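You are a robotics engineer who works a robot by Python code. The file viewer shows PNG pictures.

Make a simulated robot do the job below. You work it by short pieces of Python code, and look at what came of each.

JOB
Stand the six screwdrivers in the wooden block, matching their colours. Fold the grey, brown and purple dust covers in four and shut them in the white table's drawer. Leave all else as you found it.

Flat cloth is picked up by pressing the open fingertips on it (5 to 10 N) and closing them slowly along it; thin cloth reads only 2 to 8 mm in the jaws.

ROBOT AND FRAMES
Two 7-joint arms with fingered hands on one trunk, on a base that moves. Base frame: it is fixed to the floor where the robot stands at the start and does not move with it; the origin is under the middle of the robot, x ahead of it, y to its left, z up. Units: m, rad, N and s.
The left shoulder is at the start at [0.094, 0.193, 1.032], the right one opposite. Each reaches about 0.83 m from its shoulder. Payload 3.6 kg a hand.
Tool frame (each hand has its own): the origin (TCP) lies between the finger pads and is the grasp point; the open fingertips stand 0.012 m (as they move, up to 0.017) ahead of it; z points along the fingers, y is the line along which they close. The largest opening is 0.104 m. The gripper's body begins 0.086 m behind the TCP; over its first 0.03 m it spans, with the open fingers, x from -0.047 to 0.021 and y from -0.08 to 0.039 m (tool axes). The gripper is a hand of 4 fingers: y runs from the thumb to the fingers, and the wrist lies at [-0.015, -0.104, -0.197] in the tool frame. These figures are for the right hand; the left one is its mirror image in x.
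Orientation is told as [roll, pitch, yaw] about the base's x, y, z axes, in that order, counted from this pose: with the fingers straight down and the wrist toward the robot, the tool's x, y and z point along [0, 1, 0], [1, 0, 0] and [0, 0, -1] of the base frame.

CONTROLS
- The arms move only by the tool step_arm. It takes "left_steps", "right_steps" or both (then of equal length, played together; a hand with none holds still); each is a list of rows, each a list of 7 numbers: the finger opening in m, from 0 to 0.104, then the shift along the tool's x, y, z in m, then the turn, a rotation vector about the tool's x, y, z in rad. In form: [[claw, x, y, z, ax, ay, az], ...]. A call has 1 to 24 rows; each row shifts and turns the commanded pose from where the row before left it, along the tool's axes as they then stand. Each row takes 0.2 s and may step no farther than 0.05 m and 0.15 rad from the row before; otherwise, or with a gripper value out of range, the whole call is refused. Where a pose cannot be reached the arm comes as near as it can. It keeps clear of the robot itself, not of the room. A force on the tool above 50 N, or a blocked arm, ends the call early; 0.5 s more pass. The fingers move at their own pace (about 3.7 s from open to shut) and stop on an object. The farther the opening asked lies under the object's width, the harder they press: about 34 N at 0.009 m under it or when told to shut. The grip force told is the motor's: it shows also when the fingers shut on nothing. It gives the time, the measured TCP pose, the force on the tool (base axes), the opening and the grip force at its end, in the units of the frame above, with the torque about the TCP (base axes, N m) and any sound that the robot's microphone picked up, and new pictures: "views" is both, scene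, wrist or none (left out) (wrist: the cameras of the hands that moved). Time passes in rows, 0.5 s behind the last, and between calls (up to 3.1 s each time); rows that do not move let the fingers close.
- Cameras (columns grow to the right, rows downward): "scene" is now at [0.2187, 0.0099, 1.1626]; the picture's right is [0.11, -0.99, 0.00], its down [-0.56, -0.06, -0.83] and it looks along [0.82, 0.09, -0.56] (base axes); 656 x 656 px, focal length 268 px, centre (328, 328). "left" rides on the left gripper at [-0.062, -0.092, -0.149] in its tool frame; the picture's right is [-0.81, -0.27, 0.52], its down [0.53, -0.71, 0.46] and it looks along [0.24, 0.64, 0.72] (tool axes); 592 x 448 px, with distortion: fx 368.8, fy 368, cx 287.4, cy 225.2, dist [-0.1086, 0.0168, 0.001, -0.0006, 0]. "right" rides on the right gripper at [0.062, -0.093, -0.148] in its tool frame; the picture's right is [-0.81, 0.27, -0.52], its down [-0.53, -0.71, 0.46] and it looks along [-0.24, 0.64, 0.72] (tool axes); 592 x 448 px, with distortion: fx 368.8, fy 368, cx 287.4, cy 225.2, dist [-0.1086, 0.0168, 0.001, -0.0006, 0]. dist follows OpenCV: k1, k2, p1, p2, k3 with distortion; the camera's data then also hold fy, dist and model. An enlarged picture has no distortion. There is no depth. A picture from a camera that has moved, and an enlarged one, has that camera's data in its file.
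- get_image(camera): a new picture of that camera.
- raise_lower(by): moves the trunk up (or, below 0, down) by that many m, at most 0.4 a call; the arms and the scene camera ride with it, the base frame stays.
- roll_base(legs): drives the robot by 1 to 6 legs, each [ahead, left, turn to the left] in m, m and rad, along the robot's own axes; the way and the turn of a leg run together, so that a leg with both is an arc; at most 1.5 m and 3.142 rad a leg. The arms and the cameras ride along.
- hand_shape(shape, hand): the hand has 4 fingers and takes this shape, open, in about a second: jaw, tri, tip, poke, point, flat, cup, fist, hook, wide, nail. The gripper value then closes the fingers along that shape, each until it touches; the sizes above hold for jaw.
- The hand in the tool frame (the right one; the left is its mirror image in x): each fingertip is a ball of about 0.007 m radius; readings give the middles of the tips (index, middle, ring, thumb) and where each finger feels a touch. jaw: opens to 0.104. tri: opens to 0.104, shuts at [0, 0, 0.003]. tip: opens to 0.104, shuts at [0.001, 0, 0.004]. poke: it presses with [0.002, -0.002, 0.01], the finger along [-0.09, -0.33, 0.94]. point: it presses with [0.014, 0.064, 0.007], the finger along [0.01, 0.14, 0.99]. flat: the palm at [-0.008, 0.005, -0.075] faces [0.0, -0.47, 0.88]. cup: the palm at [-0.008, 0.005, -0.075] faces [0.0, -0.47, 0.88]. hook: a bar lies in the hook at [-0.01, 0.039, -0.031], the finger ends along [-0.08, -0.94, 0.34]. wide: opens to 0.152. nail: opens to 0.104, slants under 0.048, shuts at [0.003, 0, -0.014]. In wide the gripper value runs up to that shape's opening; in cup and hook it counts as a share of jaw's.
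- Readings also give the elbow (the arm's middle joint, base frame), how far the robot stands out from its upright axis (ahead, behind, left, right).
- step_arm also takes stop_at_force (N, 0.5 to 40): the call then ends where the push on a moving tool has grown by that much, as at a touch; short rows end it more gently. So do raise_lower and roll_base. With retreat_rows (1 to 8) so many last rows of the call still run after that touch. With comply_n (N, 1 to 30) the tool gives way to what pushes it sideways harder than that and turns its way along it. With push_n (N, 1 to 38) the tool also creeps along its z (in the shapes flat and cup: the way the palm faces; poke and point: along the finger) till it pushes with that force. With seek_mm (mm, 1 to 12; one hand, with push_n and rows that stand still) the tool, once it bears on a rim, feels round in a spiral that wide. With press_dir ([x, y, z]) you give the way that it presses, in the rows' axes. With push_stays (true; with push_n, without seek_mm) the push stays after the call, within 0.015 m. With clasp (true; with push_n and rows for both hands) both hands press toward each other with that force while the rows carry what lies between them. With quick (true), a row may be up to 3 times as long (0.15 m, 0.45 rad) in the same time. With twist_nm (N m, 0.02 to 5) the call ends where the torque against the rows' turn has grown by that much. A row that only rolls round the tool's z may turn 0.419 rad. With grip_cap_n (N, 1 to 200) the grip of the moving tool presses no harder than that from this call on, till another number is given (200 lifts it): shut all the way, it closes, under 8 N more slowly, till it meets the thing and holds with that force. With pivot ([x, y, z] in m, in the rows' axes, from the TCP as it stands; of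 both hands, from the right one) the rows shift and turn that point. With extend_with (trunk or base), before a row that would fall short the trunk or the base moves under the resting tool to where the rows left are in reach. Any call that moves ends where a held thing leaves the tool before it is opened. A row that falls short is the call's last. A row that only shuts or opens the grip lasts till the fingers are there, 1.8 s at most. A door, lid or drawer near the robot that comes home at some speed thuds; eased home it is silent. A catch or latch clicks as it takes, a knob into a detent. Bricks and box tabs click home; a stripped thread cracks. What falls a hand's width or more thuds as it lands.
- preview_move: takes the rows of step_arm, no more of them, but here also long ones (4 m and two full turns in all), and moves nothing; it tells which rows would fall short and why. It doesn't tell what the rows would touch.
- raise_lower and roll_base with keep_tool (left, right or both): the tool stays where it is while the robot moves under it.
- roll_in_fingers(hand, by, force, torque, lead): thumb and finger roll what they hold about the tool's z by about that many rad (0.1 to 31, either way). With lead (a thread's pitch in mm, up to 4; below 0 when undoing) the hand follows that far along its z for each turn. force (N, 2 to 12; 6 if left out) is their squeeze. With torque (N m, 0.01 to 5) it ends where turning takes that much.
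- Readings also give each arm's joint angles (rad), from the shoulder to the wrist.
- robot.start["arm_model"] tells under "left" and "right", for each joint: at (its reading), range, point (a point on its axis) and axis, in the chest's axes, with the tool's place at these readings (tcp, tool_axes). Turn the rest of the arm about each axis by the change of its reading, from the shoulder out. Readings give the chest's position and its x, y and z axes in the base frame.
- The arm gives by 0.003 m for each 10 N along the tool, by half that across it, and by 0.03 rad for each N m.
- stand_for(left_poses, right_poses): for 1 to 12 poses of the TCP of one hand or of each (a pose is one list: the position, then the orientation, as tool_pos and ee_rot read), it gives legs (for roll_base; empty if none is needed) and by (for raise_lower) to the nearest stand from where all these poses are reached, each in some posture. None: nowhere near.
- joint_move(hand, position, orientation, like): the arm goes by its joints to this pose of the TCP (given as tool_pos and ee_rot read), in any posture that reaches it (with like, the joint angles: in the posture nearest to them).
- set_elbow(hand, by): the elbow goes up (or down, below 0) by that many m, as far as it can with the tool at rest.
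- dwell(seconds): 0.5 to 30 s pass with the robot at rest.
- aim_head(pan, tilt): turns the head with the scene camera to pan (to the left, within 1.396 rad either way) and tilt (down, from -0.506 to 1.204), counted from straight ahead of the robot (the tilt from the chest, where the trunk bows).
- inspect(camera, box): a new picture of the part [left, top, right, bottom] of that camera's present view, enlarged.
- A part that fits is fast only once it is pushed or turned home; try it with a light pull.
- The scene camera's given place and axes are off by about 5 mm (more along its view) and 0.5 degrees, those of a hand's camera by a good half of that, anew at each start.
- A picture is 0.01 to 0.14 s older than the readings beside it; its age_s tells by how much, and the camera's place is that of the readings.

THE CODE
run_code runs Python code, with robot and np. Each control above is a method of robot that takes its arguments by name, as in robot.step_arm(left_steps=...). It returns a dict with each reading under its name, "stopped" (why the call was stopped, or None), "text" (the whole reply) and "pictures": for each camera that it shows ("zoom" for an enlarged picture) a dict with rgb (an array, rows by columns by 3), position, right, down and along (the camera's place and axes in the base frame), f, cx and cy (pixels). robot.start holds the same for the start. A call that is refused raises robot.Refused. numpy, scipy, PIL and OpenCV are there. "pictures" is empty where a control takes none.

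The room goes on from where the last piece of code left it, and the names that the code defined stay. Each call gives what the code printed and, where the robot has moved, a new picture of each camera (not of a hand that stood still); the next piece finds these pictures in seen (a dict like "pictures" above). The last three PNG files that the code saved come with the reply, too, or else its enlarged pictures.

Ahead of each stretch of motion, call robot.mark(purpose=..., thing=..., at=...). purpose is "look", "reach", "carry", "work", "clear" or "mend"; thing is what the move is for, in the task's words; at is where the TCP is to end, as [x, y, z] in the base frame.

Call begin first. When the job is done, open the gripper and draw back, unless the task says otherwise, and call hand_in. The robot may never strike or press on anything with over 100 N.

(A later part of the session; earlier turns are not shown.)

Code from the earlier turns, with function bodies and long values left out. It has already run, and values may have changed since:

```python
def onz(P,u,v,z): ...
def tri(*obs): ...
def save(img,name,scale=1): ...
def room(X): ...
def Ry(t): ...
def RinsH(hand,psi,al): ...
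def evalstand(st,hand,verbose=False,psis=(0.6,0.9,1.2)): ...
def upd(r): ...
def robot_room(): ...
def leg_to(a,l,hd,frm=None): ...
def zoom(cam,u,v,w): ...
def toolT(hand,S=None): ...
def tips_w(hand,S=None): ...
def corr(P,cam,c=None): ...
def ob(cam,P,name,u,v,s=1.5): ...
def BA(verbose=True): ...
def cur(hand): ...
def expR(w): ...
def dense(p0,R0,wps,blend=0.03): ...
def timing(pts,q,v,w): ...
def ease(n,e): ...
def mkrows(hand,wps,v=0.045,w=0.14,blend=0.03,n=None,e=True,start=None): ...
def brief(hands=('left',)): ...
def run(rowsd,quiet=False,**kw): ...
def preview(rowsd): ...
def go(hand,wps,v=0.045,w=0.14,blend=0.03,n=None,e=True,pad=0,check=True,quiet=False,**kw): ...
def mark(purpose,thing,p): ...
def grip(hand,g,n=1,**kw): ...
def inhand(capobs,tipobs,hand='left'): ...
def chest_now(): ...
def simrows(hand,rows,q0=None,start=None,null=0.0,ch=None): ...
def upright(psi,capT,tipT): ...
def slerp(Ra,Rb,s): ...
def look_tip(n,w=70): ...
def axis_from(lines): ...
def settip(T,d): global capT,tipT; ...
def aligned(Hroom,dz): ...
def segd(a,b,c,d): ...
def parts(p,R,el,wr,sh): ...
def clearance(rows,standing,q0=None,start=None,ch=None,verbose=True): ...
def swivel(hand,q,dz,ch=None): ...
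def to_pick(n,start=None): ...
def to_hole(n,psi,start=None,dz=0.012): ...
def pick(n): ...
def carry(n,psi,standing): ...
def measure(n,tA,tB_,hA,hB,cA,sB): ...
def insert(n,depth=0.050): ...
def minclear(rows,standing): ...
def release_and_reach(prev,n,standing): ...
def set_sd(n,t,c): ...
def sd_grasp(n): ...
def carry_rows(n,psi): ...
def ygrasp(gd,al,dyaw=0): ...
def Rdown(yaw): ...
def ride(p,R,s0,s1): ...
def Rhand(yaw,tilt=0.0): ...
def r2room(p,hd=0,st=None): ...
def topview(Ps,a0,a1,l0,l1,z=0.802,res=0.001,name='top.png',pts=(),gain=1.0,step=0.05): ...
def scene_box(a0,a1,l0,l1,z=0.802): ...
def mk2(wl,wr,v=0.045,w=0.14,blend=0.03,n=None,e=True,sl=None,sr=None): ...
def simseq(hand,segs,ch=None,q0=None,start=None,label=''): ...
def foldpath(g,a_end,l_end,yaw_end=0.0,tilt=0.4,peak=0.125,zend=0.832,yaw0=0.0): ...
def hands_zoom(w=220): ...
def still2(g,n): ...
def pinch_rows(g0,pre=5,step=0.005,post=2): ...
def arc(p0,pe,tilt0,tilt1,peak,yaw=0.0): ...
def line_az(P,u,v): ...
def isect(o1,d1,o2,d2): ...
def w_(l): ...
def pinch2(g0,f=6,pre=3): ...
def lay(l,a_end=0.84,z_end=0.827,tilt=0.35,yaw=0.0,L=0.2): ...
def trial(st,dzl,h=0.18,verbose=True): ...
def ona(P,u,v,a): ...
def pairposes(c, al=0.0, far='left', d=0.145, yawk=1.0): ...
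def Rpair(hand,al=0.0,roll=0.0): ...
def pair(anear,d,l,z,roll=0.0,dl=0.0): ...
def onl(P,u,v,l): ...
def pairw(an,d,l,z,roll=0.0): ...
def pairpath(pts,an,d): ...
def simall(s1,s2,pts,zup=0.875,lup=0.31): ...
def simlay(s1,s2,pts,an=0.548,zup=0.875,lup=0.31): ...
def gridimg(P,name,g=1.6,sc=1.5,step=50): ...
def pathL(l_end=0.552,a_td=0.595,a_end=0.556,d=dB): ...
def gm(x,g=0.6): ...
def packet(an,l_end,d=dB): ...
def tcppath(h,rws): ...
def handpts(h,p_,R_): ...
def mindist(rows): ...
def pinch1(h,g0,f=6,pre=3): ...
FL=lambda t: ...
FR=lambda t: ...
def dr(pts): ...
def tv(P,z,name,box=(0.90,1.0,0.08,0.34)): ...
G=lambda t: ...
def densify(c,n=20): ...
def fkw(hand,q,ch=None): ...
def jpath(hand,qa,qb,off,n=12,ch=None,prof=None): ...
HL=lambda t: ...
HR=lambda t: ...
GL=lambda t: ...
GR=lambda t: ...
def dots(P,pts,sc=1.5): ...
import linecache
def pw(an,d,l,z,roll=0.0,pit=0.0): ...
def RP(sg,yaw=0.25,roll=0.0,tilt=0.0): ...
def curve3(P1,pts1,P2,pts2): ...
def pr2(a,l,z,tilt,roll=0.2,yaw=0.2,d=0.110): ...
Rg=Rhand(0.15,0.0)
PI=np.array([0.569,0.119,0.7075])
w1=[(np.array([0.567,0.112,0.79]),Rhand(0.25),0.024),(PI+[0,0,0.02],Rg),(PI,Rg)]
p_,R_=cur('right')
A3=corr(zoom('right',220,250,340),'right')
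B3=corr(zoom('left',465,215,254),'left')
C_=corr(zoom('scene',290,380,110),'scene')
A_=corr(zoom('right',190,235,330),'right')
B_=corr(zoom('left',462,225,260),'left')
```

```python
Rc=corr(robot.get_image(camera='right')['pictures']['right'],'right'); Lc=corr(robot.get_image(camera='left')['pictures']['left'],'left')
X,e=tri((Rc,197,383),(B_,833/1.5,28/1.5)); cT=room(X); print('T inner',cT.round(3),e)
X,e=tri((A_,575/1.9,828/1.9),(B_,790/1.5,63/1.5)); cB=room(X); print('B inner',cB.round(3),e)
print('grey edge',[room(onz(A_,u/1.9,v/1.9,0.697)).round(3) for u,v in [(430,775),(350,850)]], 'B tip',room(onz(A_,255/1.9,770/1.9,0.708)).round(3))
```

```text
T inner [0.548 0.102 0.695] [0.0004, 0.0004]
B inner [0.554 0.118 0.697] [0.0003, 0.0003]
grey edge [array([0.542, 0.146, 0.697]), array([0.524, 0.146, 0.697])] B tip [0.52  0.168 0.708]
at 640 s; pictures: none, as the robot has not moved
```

```python
Rg=Rhand(0.3,0.06); PI=np.array([0.559,0.110,0.7045])
mark('mend','purple dust cover',PI+[-0.018,0.024,0])
r=go('right',[(PI+[0.003,0,0.03],Rg,0.004),(PI,Rg)],v=0.02,blend=0.01)
p_,R_=cur('right'); d=R_.T@np.array([-0.018,0.025,0])/4
r=run({'right':[[0.004,0,0,0,0,0,0]]*3+[[0.004]+d.tolist()+[0,0,0]]*4},push_n=3.5)
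p_,R_=cur('right')
mark('clear','purple dust cover',[0.56,0.07,0.86])
r=go('right',[(p_+[0.0,-0.002,0.045],R_,0.004),(np.array([0.55,0.11,0.80]),Rhand(0.4)),(np.array([0.56,0.07,0.86]),RP(-1,0.6,0.1))],v=0.028,blend=0.015)
S,Z=scene_box(0.47,0.76,0.08,0.38,0.73); save(gm(Z['rgb'],0.7),'z1.png',1.4)
topview([S,Z],0.46,0.78,0.04,0.40,z=0.708,res=0.0004,name='top.png',gain=1.7,step=0.02)
A_=corr(zoom('right',165,245,300),'right'); save(gm(A_['rgb'],0.6),'z2.png',1.7)
```

```text
right p [0.5589 0.1106 0.7048] rpy [-0.002 -0.061  0.304] F [ 0.1  0.5 -0.4] w 0.0031 gf 0.2 q [1.204, 0.501, -1.525, 1.527, 0.23, -0.754, 1.049] elb [ 0.29 -0.15  1.01]
right p [0.542  0.1353 0.7029] rpy [-0.002 -0.063  0.304] F [ 0.7 -0.8  3.9] w 0.0059 gf 0.0 q [1.157, 0.466, -1.51, 1.567, 0.161, -0.822, 1.082] elb [ 0.28 -0.14  1.  ]
right p [0.559  0.0701 0.8579] rpy [ 0.087 -0.058  0.594] F [ 0.1  0.  -0.5] w 0.0035 gf 0.0 q [1.534, 0.796, -1.513, 1.829, 0.984, -0.707, 0.449] elb [ 0.29 -0.23  1.11]
at 646 s; pictures: scene, right, z1.png, top.png, z2.png
```

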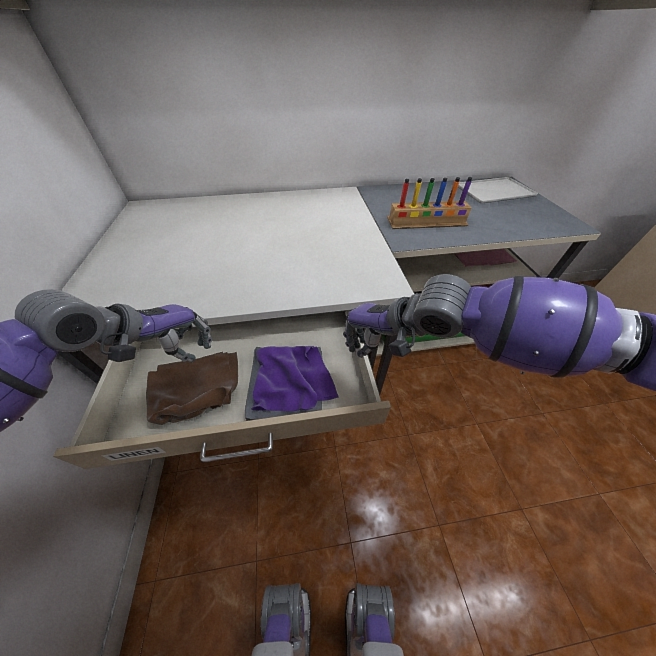

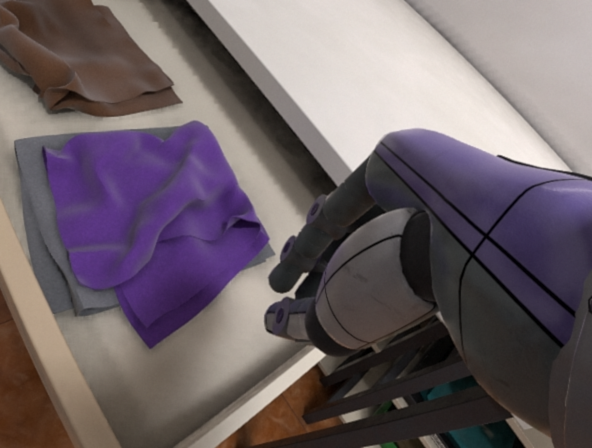

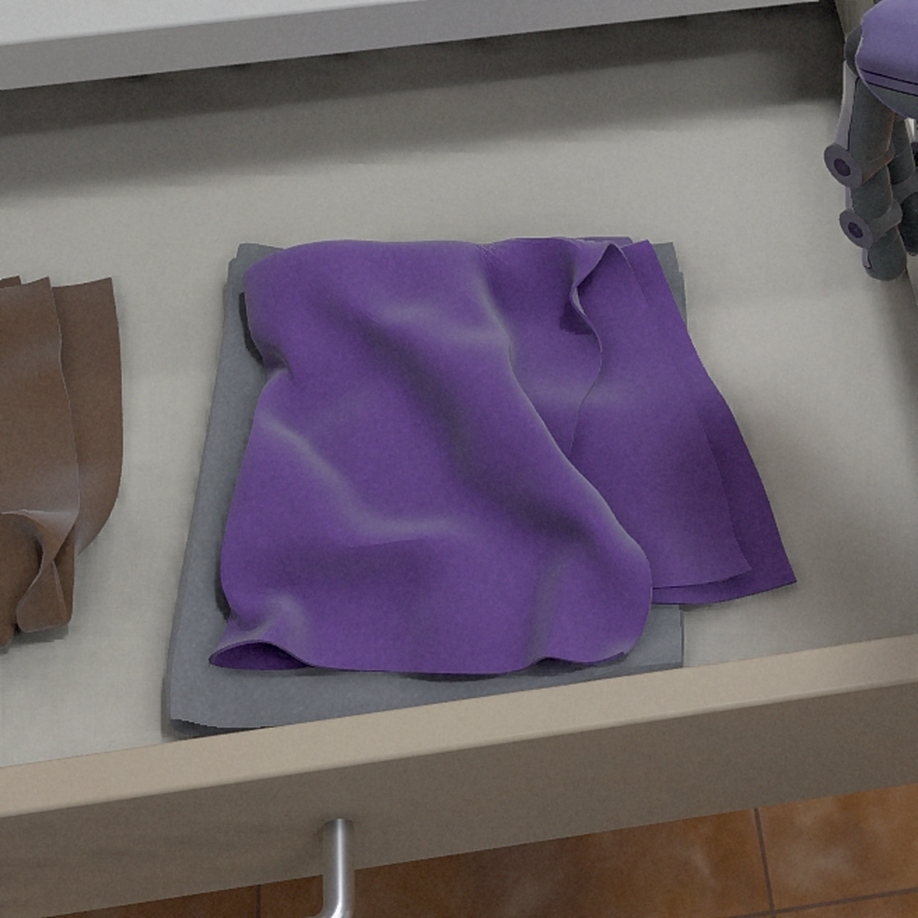

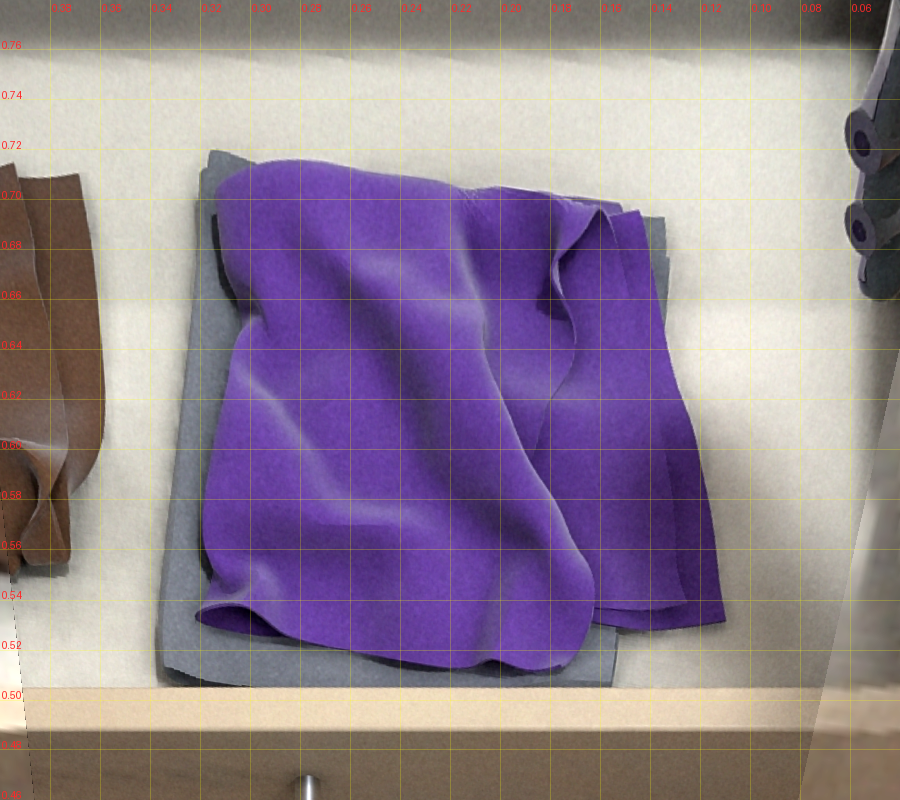

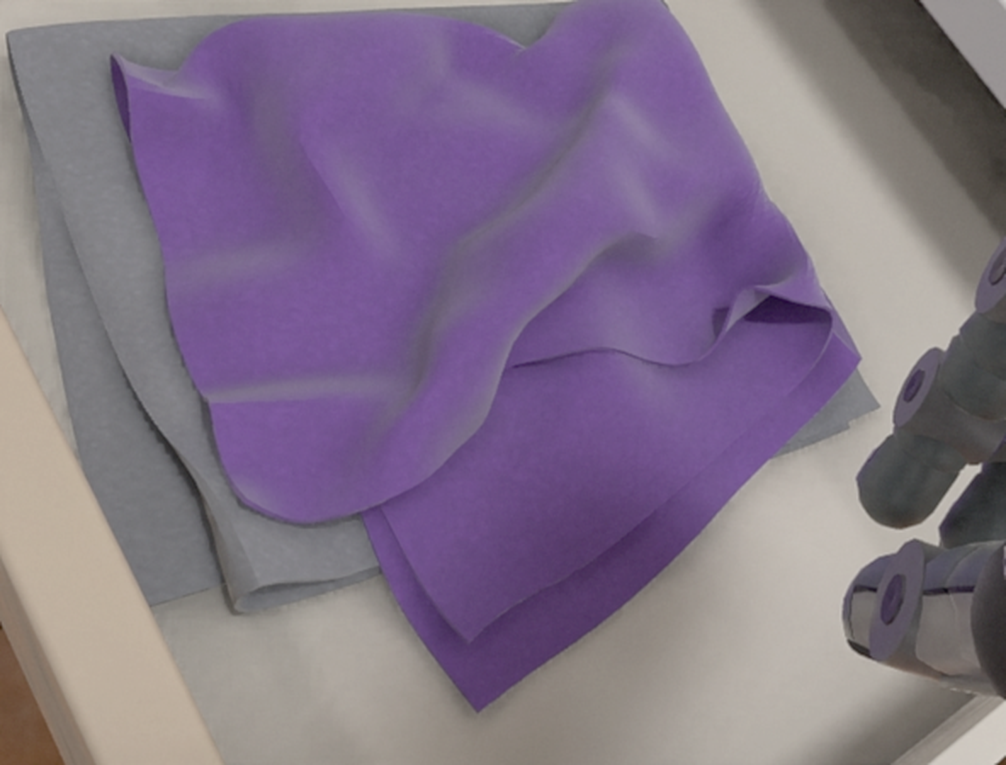

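```python
A_=corr(zoom('right',235,225,110),'right'); B_=corr(zoom('left',405,155,110),'left'); C_=corr(zoom('scene',312,352,40),'scene')
save(np.hstack([gm(A_['rgb'],0.55)[:446],gm(B_['rgb'],0.55)[:446]]),'z1.png',1.4); save(gm(C_['rgb'],0.55),'z2.png',1.2)
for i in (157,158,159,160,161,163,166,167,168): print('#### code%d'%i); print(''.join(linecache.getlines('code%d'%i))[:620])
```

```text
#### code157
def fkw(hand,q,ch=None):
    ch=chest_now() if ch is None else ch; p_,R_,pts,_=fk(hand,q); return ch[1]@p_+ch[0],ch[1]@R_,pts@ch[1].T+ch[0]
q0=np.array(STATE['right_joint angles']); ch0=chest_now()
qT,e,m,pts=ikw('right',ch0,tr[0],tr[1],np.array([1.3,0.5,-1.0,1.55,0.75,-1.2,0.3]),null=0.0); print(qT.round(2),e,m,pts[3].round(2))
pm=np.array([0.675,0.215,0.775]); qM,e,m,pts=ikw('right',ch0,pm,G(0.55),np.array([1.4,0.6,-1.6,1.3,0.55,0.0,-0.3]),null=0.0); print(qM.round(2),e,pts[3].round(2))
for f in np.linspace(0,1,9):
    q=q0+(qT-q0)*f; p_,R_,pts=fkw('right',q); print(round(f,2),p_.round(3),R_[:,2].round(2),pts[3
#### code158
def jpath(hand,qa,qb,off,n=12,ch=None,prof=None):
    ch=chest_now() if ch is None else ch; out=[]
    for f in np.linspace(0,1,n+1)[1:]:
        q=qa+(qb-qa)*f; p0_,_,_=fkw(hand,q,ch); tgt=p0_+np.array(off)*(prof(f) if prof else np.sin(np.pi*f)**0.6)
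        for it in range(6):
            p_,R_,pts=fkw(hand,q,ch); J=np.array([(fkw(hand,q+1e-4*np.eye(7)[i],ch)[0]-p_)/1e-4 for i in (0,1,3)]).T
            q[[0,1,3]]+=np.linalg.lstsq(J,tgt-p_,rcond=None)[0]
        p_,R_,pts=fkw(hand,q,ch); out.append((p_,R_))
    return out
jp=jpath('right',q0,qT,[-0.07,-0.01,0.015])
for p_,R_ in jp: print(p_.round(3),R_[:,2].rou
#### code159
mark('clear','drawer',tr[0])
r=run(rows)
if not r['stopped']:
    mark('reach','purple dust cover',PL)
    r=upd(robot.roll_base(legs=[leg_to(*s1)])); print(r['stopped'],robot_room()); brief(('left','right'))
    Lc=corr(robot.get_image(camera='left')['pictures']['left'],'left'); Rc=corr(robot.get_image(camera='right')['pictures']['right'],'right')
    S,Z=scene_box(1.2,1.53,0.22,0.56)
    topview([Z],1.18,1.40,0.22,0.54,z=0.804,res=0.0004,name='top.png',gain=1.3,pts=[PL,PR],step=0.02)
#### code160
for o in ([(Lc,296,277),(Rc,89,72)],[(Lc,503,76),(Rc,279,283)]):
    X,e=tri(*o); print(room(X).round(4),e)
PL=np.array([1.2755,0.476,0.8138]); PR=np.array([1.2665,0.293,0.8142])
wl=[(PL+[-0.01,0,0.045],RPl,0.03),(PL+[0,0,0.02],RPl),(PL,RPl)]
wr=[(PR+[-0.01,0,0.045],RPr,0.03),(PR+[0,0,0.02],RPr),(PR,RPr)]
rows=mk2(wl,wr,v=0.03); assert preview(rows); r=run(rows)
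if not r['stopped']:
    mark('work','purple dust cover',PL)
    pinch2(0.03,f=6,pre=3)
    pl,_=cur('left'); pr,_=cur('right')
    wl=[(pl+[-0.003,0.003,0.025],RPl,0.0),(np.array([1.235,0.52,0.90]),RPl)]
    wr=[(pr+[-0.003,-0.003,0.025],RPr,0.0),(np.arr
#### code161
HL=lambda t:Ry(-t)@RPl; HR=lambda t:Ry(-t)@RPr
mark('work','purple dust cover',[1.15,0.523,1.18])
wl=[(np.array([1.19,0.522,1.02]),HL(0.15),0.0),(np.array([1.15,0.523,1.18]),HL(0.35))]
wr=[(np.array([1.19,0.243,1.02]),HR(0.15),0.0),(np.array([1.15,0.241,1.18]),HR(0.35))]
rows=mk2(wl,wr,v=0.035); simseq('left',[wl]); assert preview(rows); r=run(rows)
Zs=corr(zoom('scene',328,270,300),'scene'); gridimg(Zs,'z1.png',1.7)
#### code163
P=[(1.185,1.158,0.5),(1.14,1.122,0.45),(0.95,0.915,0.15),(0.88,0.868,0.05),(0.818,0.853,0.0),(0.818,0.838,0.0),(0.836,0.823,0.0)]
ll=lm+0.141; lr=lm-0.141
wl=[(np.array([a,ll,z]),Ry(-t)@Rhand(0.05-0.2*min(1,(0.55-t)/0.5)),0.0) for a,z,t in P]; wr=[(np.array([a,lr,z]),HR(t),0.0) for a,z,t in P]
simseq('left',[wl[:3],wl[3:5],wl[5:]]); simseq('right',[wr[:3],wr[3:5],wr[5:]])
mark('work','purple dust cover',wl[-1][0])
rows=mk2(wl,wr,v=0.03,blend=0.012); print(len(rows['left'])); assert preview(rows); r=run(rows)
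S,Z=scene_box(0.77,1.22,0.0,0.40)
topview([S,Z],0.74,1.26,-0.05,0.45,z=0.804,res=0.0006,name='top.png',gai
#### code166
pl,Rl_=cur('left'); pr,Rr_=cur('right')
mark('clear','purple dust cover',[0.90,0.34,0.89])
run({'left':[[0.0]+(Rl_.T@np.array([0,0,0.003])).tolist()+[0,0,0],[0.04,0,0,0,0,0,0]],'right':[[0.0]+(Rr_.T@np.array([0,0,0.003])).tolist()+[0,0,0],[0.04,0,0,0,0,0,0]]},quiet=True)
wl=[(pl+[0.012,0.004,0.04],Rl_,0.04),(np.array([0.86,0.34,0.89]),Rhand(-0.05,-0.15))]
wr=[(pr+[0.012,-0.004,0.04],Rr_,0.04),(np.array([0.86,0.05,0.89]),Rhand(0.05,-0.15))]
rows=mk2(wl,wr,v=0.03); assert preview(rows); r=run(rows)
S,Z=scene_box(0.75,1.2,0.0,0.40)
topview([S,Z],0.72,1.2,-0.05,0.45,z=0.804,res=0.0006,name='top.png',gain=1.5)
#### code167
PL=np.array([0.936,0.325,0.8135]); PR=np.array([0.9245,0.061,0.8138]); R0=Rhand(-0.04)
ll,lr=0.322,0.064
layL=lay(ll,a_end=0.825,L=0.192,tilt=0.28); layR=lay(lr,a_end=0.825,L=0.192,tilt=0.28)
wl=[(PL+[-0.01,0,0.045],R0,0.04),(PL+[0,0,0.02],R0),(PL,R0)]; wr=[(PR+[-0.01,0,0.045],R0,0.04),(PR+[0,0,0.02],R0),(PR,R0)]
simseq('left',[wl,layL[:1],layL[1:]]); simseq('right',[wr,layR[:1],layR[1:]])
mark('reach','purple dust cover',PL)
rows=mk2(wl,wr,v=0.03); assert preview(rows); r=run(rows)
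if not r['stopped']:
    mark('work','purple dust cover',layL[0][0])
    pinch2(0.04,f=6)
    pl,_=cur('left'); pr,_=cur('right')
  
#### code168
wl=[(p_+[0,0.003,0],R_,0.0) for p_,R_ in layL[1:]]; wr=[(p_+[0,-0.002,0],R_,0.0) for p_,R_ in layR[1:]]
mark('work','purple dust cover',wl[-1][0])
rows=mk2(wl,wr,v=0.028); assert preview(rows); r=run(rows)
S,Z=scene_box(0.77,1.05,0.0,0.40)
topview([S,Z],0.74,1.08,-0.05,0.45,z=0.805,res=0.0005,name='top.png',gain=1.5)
at 646 s; pictures: z1.png, z2.png
```

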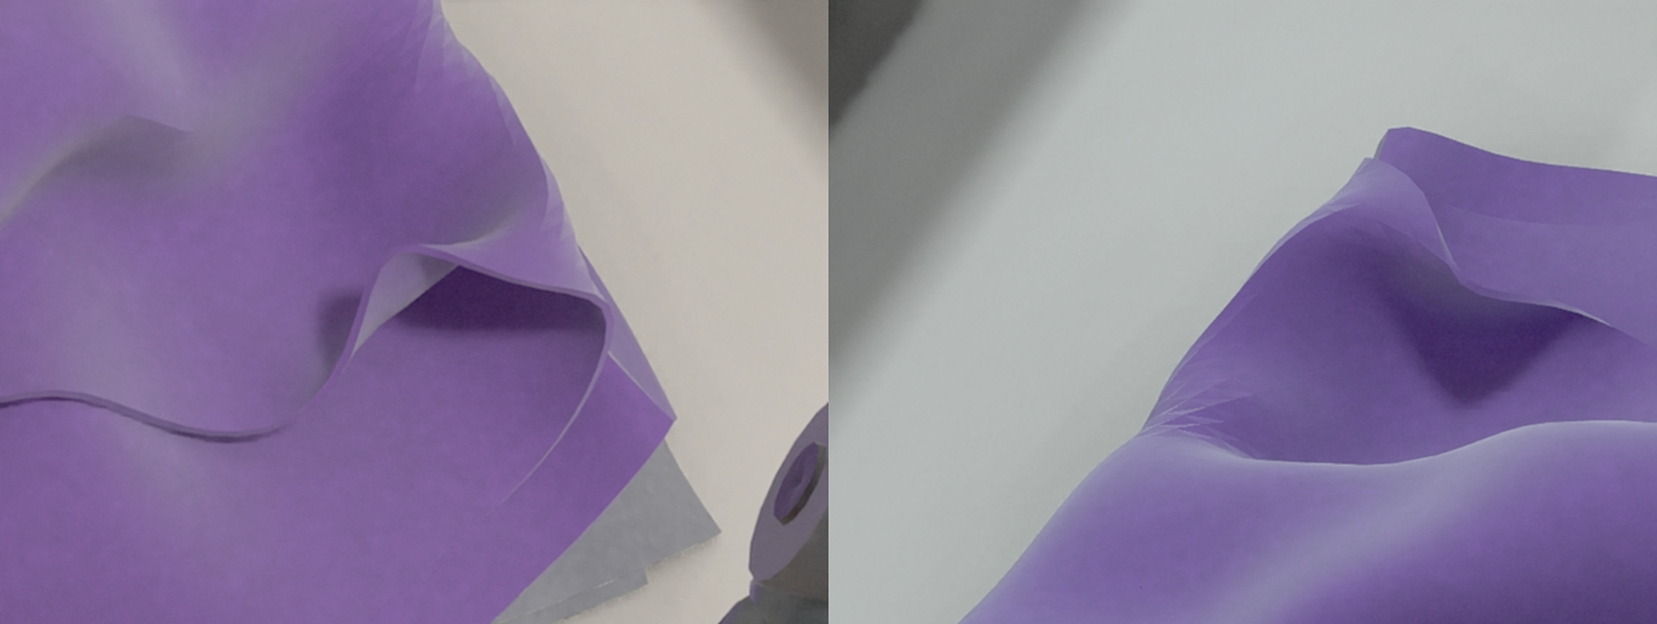

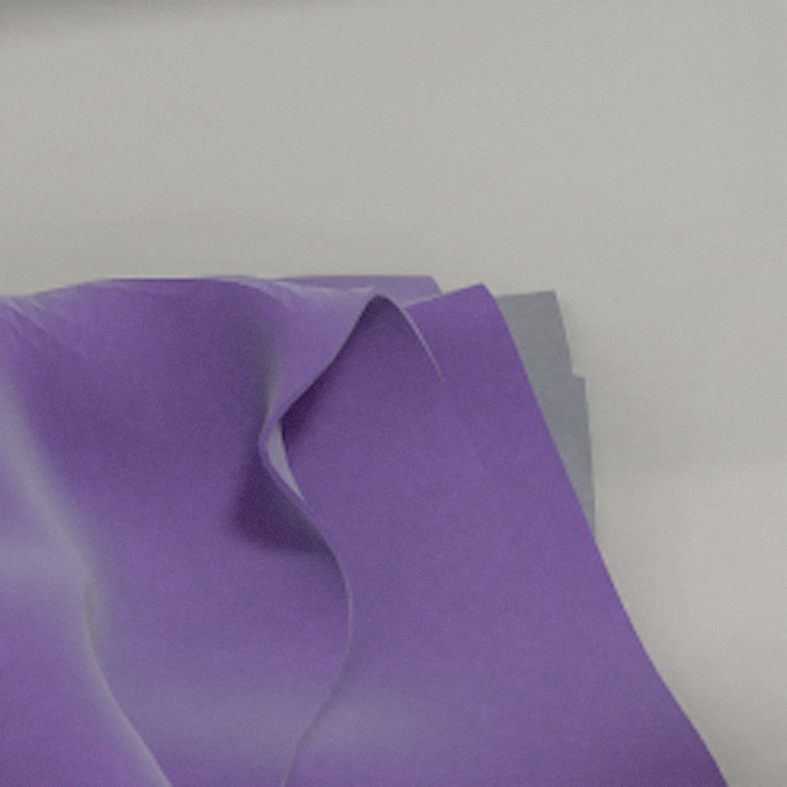

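```python
k=1.4
for nm,o in {'hem':[(A_,400/k,250/k),(C_,262/1.2,440/1.2),(B_,(1458-829)/k,283/k)],'B crease':[(A_,606/k,305/k),(C_,380/1.2,297/1.2),(B_,(1368-829)/k,158/k)],'T crease':[(A_,675/k,418/k),(C_,484/1.2,286/1.2),(B_,(1400-829)/k,128/k)],'grey':[(A_,721/k,532/k),(C_,556/1.2,291/1.2)]}.items():
    X,e=tri(*o); print(nm,room(X).round(4),e)
print(room(onz(C_,435/1.2,277/1.2,0.70)).round(3))
RLb=Ry(-0.1)@Rhand(-1.57)
wl=[(np.array([0.66,0.24,0.80]),Ry(-0.1)@Rhand(-1.3),0.04),(np.array([0.683,0.178,0.75]),RLb),(np.array([0.683,0.178,0.714]),RLb)]
q,st=simseq('left',[wl,[(np.array([0.675,0.20,0.78]),RLb),(np.array([0.66,0.33,0.86]),Ry(-0.1)@Rhand(-0.9))],[(np.array([0.62,0.40,1.04]),Rhand(-0.3,0.1))]])
Rt=Rhand(0.25,0.15)
wr=[(np.array([0.65,0.14,0.80]),Rt,0.04),(np.array([0.68,0.165,0.745]),Rt),(np.array([0.68,0.165,0.71]),Rt)]
q,st=simseq('right',[wr,[(np.array([0.62,0.10,1.04]),Rhand(0.1,0.1))]])
```

```text
hem [0.6598 0.1805 0.7251] [0.0009, 0.001, 0.0004]
B crease [0.6825 0.1616 0.7262] [0.001, 0.0012, 0.0009]
T crease [0.6887 0.1459 0.7163] [0.0007, 0.0011, 0.0005]
grey [0.6994 0.1334 0.6983] [0.0008, 0.0008]
[0.704 0.151 0.7  ]
 left [0.68 0.18 0.71] [ 1.41  0.01 -0.77  0.17  1.45 -0.97 -1.72] m 0.14 e 0.003 elb [0.43 0.33 1.06] l[0.33 0.63] zmin 1.01 wr [0.68 0.28 0.91]
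 left [0.66 0.33 0.86] [ 2.97 -0.4  -0.67  0.03  1.52 -1.94 -3.  ] m 0.00 e 1.359 elb [0.28 0.23 1.46] l[0.22 0.27] zmin 1.35 wr [0.42 0.1  1.67]
 left [0.62 0.4  1.04] [ 2.97 -0.4  -0.55  0.03  1.66 -1.78 -3.  ] m 0.00 e 1.236 elb [0.28 0.23 1.46] l[0.22 0.23] zmin 1.45 wr [0.42 0.1  1.67]
 right [0.68 0.16 0.71] [ 1.29  0.11 -1.45  0.9   0.31 -0.55  0.93] m 0.51 e 0.000 elb [ 0.34 -0.04  1.01] l[-0.21 -0.04] zmin 1.01 wr [0.56 0.12 0.89]
 right [0.62 0.1  1.04] [ 1.72  0.52 -1.19  1.89  0.78 -1.46  0.98] m 0.55 e 0.000 elb [ 0.36 -0.17  1.15] l[-0.17 -0.06] zmin 1.02 wr [0.5  0.07 1.23]
at 646 s; pictures: none, as the robot has not moved
```

```python
PB=np.array([0.671,0.192,0.7145])
for y in (0.0,0.15,0.3):
    RB=Rhand(y,0.08); print('yaw',y)
    wl=[(np.array([0.645,0.26,0.82]),Rhand((y-0.6)/2,0.1),0.03),(PB+[-0.004,0.003,0.04],RB),(PB,RB)]
    q,st=simseq('left',[wl,[(np.array([0.66,0.20,0.765]),Rhand(y-0.1,0.08)),(np.array([0.615,0.27,0.815]),Rhand(-0.6,0.05)),(np.array([0.615,0.345,0.83]),Rhand(-1.1,0.0))],[(np.array([0.62,0.41,1.05]),Rhand(-1.3,0.0))]])
    wr=[(np.array([0.58,0.0,0.86]),RP(-1,0.5,0.15),0.034)]
    print(mindist(mk2(wl,wr,v=0.03)))
simseq('right',[wr])
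```

```text
yaw 0.0
 left [0.67 0.19 0.71] [ 0.91  0.14 -0.7   1.2  -0.14 -1.    0.91] m 0.54 e 0.000 elb [0.33 0.39 0.95] l[0.39 0.62] zmin 0.95 wr [0.55 0.21 0.9 ]
 left [0.62 0.34 0.83] [ 1.    0.87 -0.73  1.59  1.34 -1.01 -0.59] m 0.60 e 0.000 elb [0.33 0.59 1.04] l[0.41 0.59] zmin 0.95 wr [0.58 0.44 1.03]
 left [0.62 0.41 1.05] [ 1.4   1.01 -0.59  1.58  1.69 -1.54 -0.71] m 0.47 e 0.000 elb [0.36 0.62 1.13] l[0.60 0.62] zmin 1.05 wr [0.61 0.51 1.25]
[0.287, 0.271, 0.255, 0.241, 0.225, 0.195, 0.166, 0.14, 0.126, 0.129, 0.131]
yaw 0.15
 left [0.67 0.19 0.71] [ 0.92  0.09 -0.7   1.16 -0.24 -1.08  1.06] m 0.49 e 0.000 elb [0.33 0.37 0.95] l[0.37 0.62] zmin 0.95 wr [0.55 0.19 0.9 ]
 left [0.62 0.34 0.83] [ 1.    0.87 -0.73  1.59  1.34 -1.   -0.59] m 0.55 e 0.000 elb [0.33 0.59 1.04] l[0.39 0.59] zmin 0.95 wr [0.58 0.44 1.03]
 left [0.62 0.41 1.05] [ 1.4   1.01 -0.59  1.58  1.69 -1.54 -0.71] m 0.47 e 0.000 elb [0.36 0.62 1.13] l[0.60 0.62] zmin 1.05 wr [0.61 0.51 1.25]
[0.287, 0.272, 0.257, 0.242, 0.217, 0.184, 0.153, 0.124, 0.108, 0.114, 0.115]
yaw 0.3
 left [0.67 0.19 0.71] [ 0.94  0.04 -0.7   1.1  -0.32 -1.17  1.21] m 0.44 e 0.000 elb [0.33 0.36 0.95] l[0.36 0.62] zmin 0.95 wr [0.55 0.17 0.9 ]
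 left [0.62 0.34 0.83] [ 1.01  0.88 -0.74  1.59  1.35 -1.   -0.58] m 0.50 e 0.000 elb [0.33 0.59 1.05] l[0.37 0.59] zmin 0.94 wr [0.58 0.44 1.03]
 left [0.62 0.41 1.05] [ 1.4   1.02 -0.6   1.58  1.7  -1.53 -0.71] m 0.48 e 0.000 elb [0.36 0.62 1.13] l[0.60 0.62] zmin 1.06 wr [0.61 0.51 1.25]
[0.289, 0.275, 0.261, 0.248, 0.222, 0.192, 0.16, 0.13, 0.103, 0.093, 0.101, 0.103]
 right [0.58 0.   0.86] [ 1.56  0.9  -1.51  1.72  1.21 -0.6   0.26] m 0.73 e 0.000 elb [ 0.26 -0.25  1.12] l[-0.25 -0.24] zmin 1.12 wr [ 0.5  -0.09  1.05]
at 646 s; pictures: none, as the robot has not moved
```

```python
RB=Rhand(0.15,0.08)
mark('mend','purple dust cover',PB)
wl=[(np.array([0.645,0.26,0.82]),Rhand(-0.22,0.1),0.03),(PB+[-0.004,0.003,0.04],RB),(PB,RB)]
wr=[(np.array([0.585,0.01,0.855]),RP(-1,0.5,0.15),0.032)]
rows=mk2(wl,wr,v=0.03,blend=0.02); ok=preview(rows); print(ok,min(mindist(rows)))
if ok:
    r=run(rows)
    A_=corr(zoom('right',230,200,220),'right'); B_=corr(zoom('left',310,300,220),'left')
    save(np.hstack([gm(A_['rgb'],0.55)[:446],gm(B_['rgb'],0.55)[:446]]),'z1.png',1.4)
```

```text
True 0.101
left p [0.6711 0.1917 0.7147] rpy [ 0.    -0.079  0.15 ] F [0.  0.8 0. ] w 0.0289 gf 0.1 q [0.908, 0.079, -0.667, 1.154, -0.257, -1.077, 1.04] elb [0.33 0.37 0.95]
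right p [0.5852 0.0099 0.8552] rpy [ 0.133 -0.073  0.501] F [ 0.3  0.3 -0.2] w 0.0296 gf 0.0 q [1.557, 0.869, -1.525, 1.691, 1.199, -0.595, 0.278] elb [ 0.27 -0.24  1.12]
at 649 s; pictures: scene, right, left, z1.png
```

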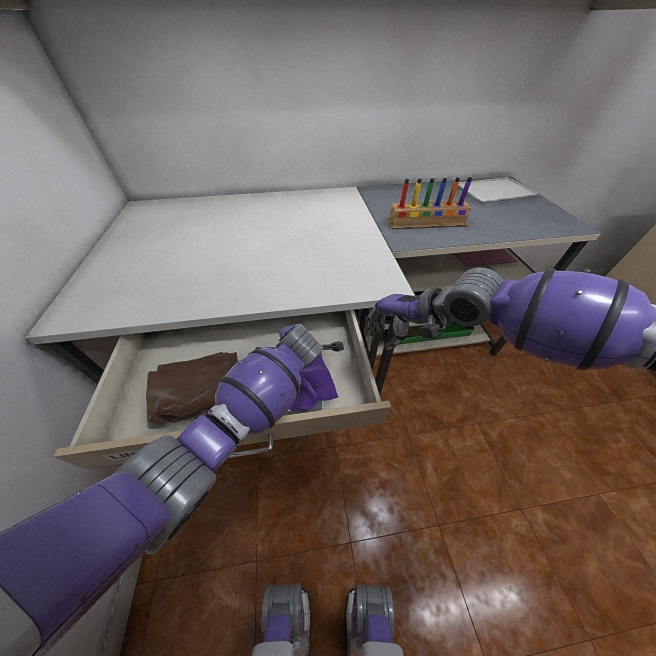

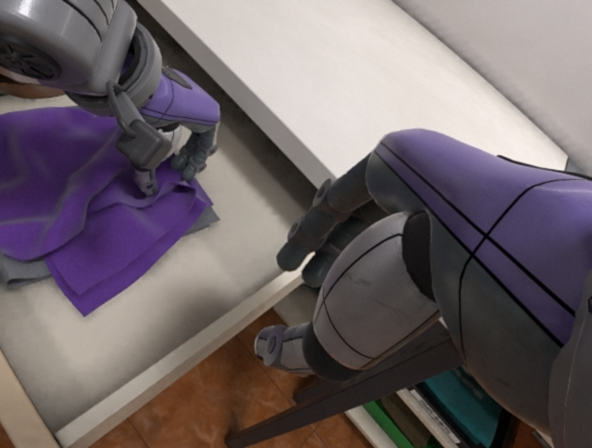

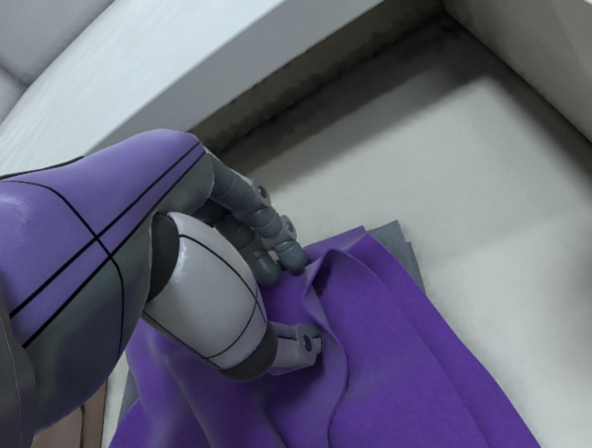

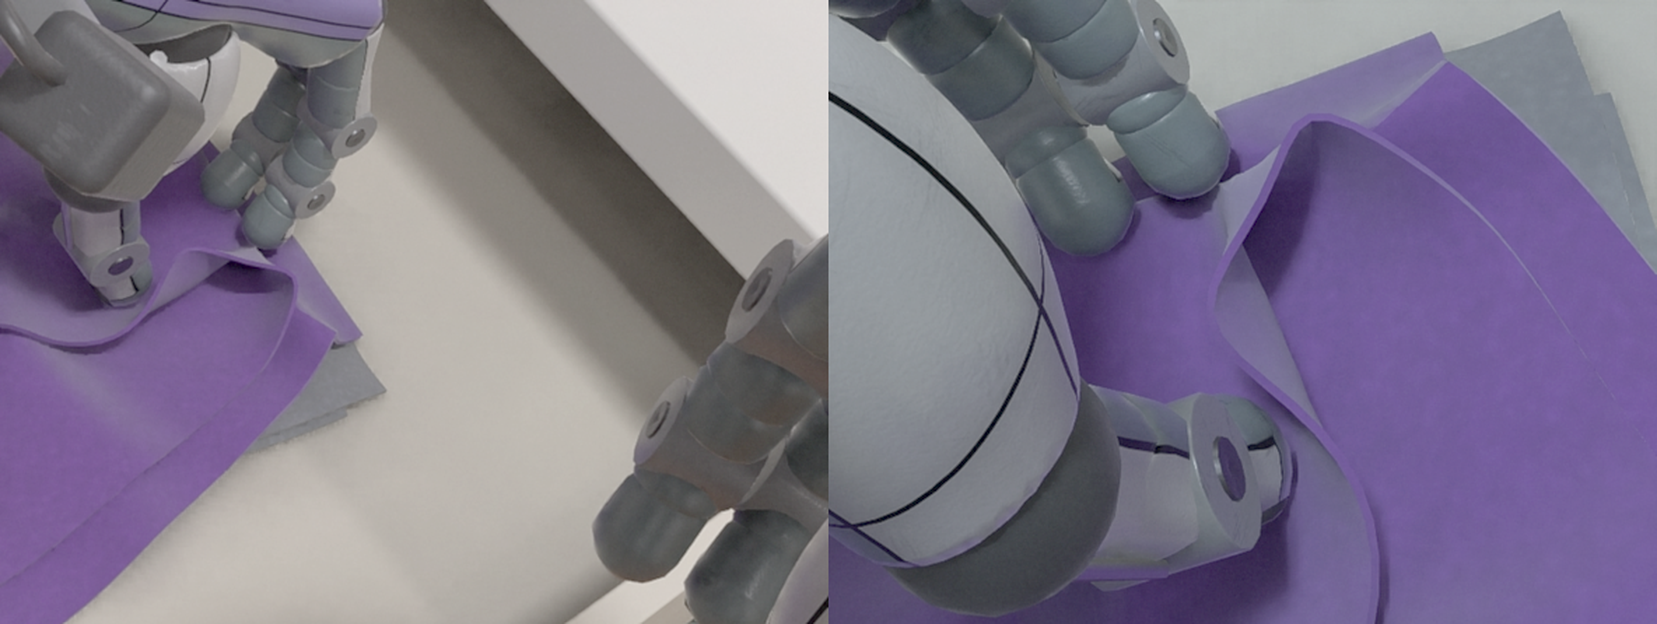

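```python
r=go('left',[(PB+[0,0.001,-0.0028],RB,0.03)],n=1,e=False,quiet=True)
r=grip('left',0.0,1)
r=go('left',[(np.array([0.662,0.20,0.758]),Rhand(0.08,0.08),0.0)],v=0.018)
A_=corr(zoom('right',170,170,260),'right'); B_=corr(zoom('left',340,290,280),'left')
save(np.hstack([gm(A_['rgb'],0.55)[:446],gm(B_['rgb'],0.55)[:446]]),'z1.png',1.4)
```

```text
left p [0.6709 0.1931 0.7117] rpy [ 0.    -0.079  0.149] F [-0.2  0.8  0.1] w 0.0 gf 33.8 q [0.916, 0.091, -0.691, 1.15, -0.243, -1.075, 1.058] elb [0.33 0.37 0.95]
left p [0.6616 0.2001 0.7578] rpy [-0.002 -0.082  0.079] F [ 0.1  1.  -0.3] w 0.0 gf 34.0 q [0.883, 0.171, -0.672, 1.4, -0.154, -1.197, 0.929] elb [0.32 0.4  0.94]
at 653 s; pictures: scene, left, z1.png
```

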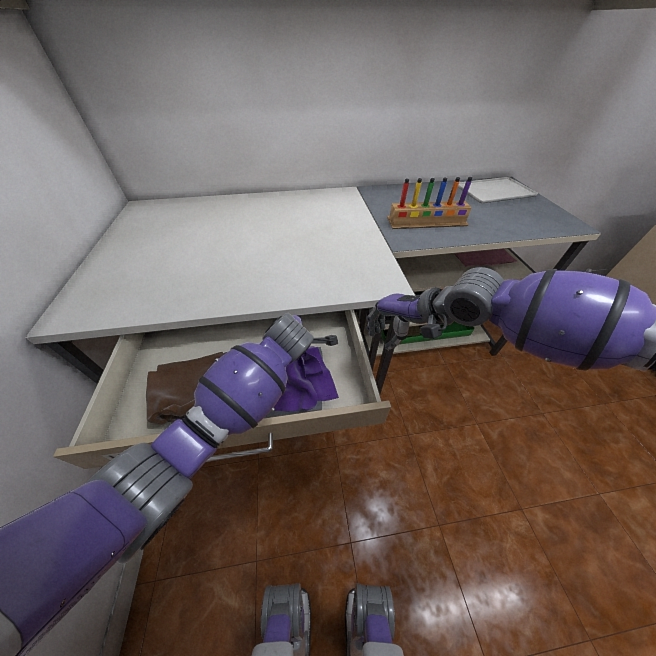

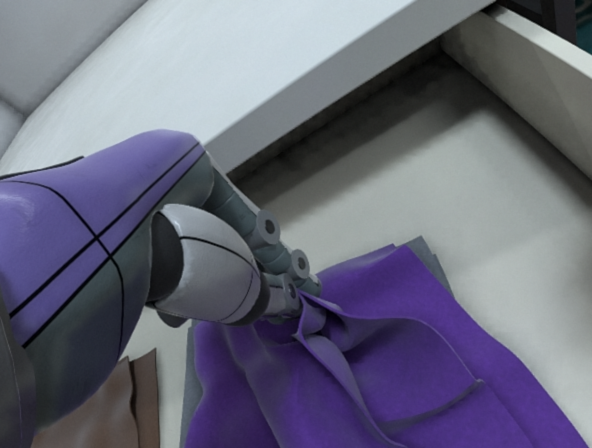

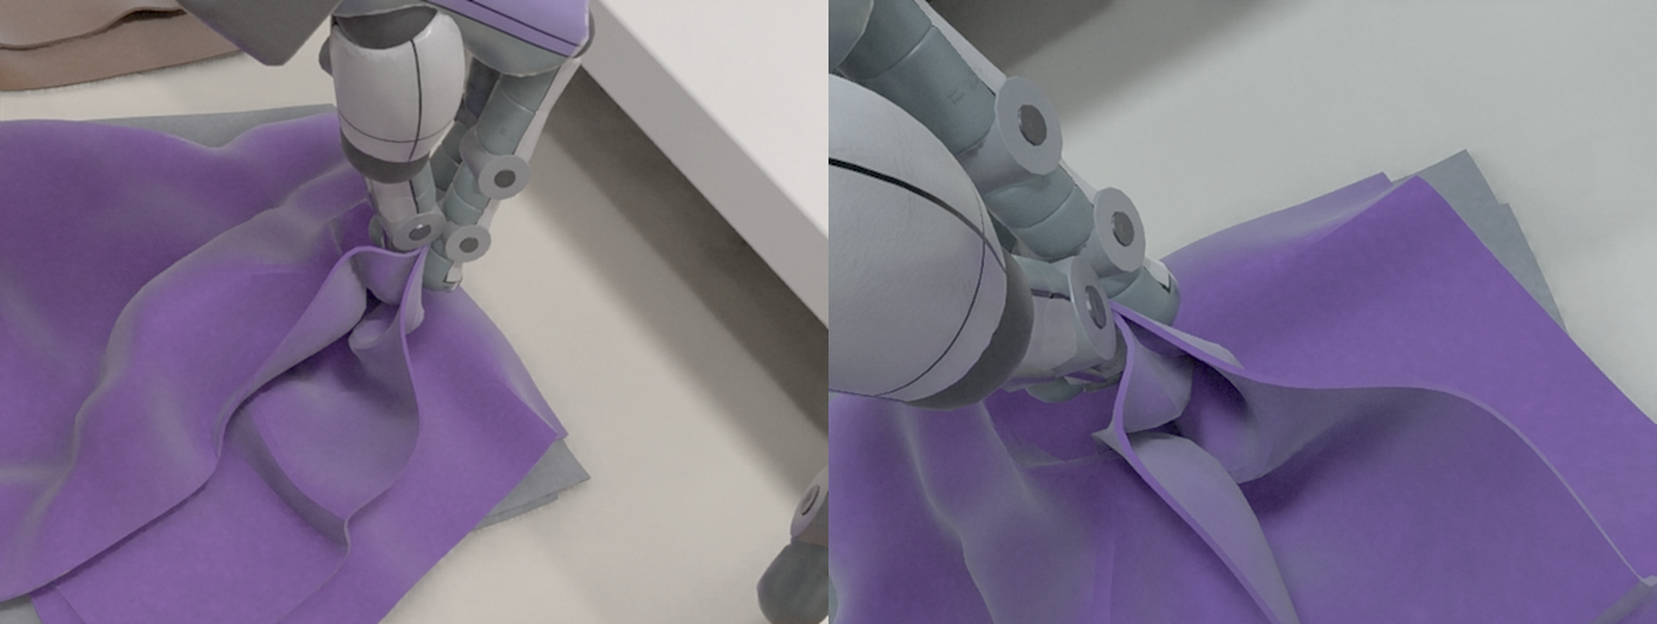

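```python
mark('mend','purple dust cover',[0.62,0.335,0.83])
Rt=Rhand(0.2,0.12)
wl=[(np.array([0.63,0.255,0.81]),Rhand(-0.5,0.05),0.0),(np.array([0.625,0.335,0.83]),Rhand(-1.1,0.0))]
wr=[(np.array([0.63,0.07,0.835]),RP(-1,0.4,0.1),0.036),(np.array([0.672,0.145,0.785]),Rt)]
simseq('left',[wl]); simseq('right',[wr])
rows=mk2(wl,wr,v=0.026,blend=0.02); ok=preview(rows); print(ok,mindist(rows))
if ok:
    r=run(rows)
    A_=corr(zoom('right',220,260,260),'right'); save(gm(A_['rgb'],0.55),'z1.png',1.5)
    S,Z=scene_box(0.47,0.76,0.08,0.38,0.73); save(gm(Z['rgb'],0.7),'z2.png',1.3)
```

```text
left [0.62 0.34 0.83] [ 1.02  0.82 -0.72  1.55  1.32 -1.03 -0.59] m 0.63 e 0.000 elb [0.34 0.58 1.04] l[0.42 0.58] zmin 0.94 wr [0.59 0.43 1.03]
 right [0.67 0.14 0.78] [ 1.42  0.28 -1.47  1.27  0.42 -0.81  0.99] m 0.68 e 0.000 elb [ 0.35 -0.09  1.05] l[-0.23 -0.09] zmin 1.05 wr [0.55 0.1  0.97]
True [0.137, 0.163, 0.163, 0.158, 0.151, 0.15, 0.152, 0.157, 0.159, 0.152]
left p [0.625  0.3349 0.8305] rpy [-0.003  0.002 -1.096] F [-0.1  0.7 -0.5] w 0.0 gf 34.2 q [1.018, 0.815, -0.707, 1.55, 1.309, -1.042, -0.588] elb [0.34 0.58 1.04]
right p [0.6721 0.1449 0.7843] rpy [-0.005 -0.115  0.192] F [ 0.2  0.3 -0.1] w 0.0343 gf 0.1 q [1.4, 0.272, -1.452, 1.262, 0.412, -0.824, 0.976] elb [ 0.35 -0.09  1.04]
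at 656 s; pictures: scene, right, left, z1.png, z2.png
```

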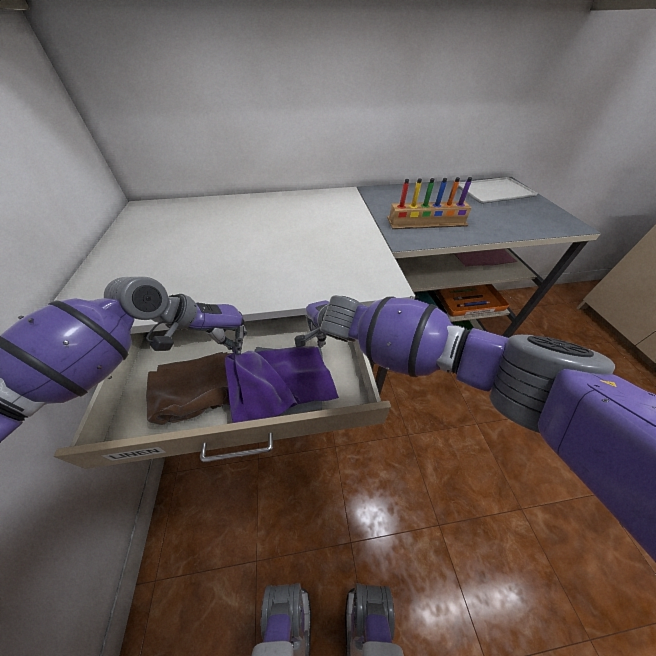

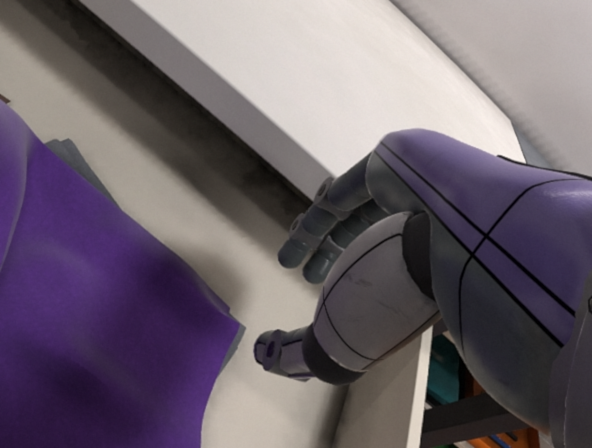

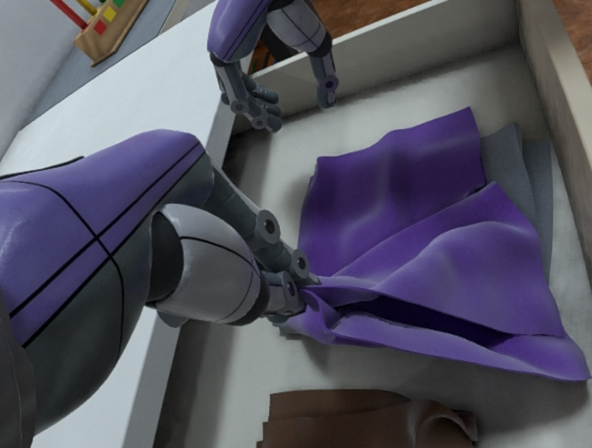

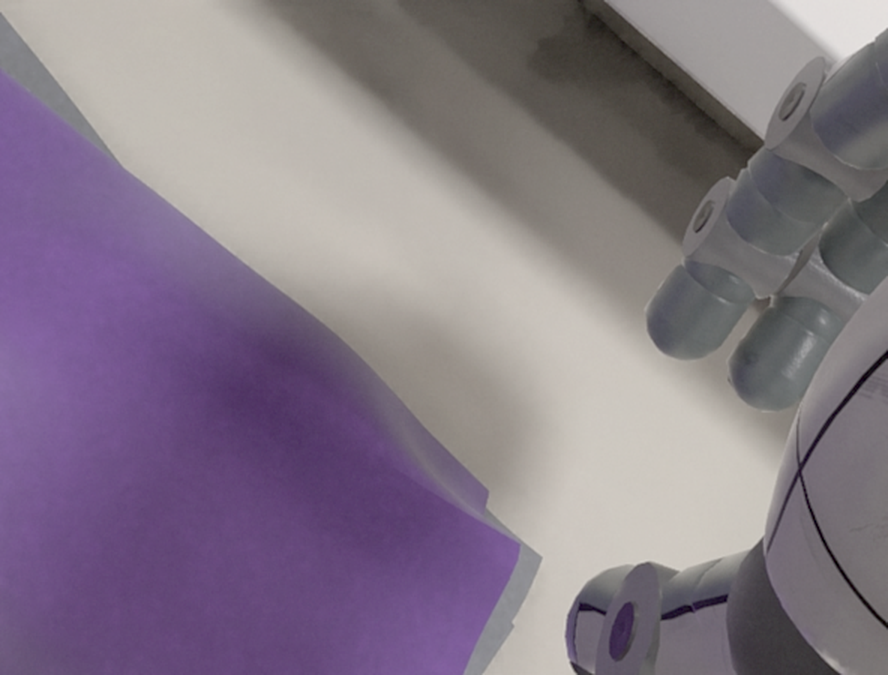

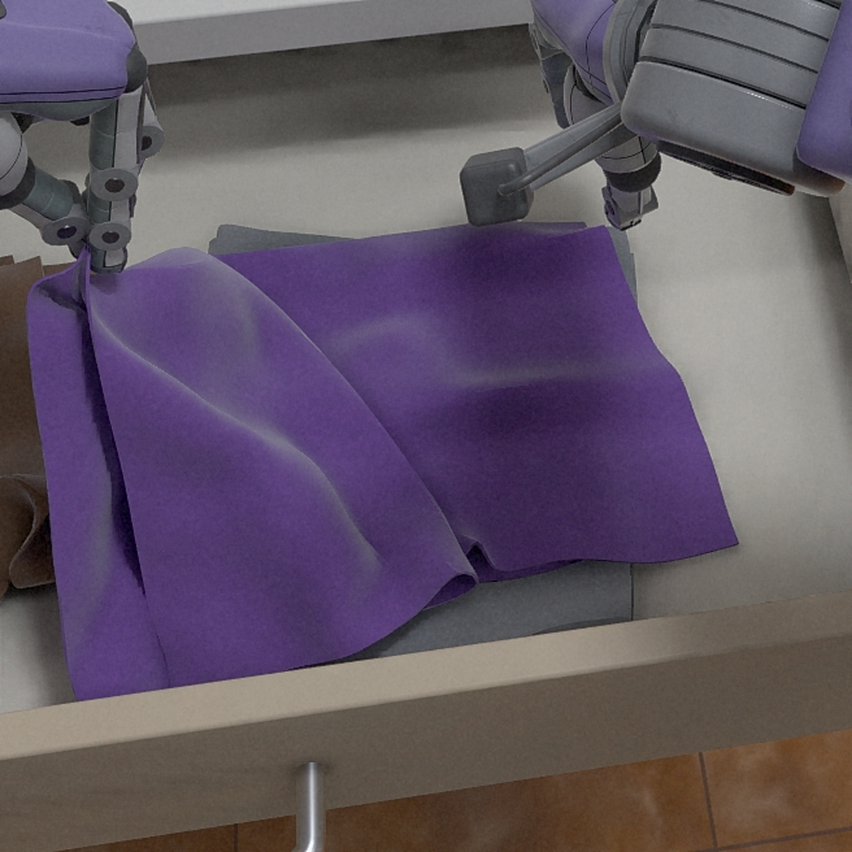

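```python
print([room(onz(A_,u/1.5,v/1.5,0.702)).round(3) for u,v in [(490,492),(420,425),(340,335),(540,557)]])
Rt=Rhand(0.05,0.06); PT=np.array([0.696,0.172,0.7098])
mark('mend','purple dust cover',PT)
w=[(np.array([0.686,0.168,0.75]),Rhand(0.1,0.1),0.026),(PT+[-0.002,0,0.018],Rt),(PT,Rt)]
simseq('right',[w]); r=go('right',w,v=0.016,blend=0.01)
A_=corr(zoom('right',270,300,200),'right'); B_=corr(zoom('left',320,170,150),'left')
save(np.hstack([gm(A_['rgb'],0.55)[:446],gm(B_['rgb'],0.55)[:446]]),'z1.png',1.4)
```

```text
[array([0.702, 0.153, 0.702]), array([0.704, 0.174, 0.702]), array([0.709, 0.199, 0.702]), array([0.697, 0.137, 0.702])]
 right [0.7  0.17 0.71] [ 1.34 -0.07 -1.44  0.64  0.39 -0.64  1.  ] m 0.33 e 0.000 elb [0.36 0.02 1.03] l[-0.04 0.02] zmin 1.03 wr [0.58 0.15 0.9 ]
right p [0.6957 0.1721 0.7106] rpy [ 0.002 -0.063  0.053] F [0.  0.2 0.6] w 0.0261 gf 0.1 q [1.347, -0.059, -1.457, 0.66, 0.396, -0.646, 1.007] elb [0.36 0.02 1.03]
at 657 s; pictures: scene, right, z1.png
```

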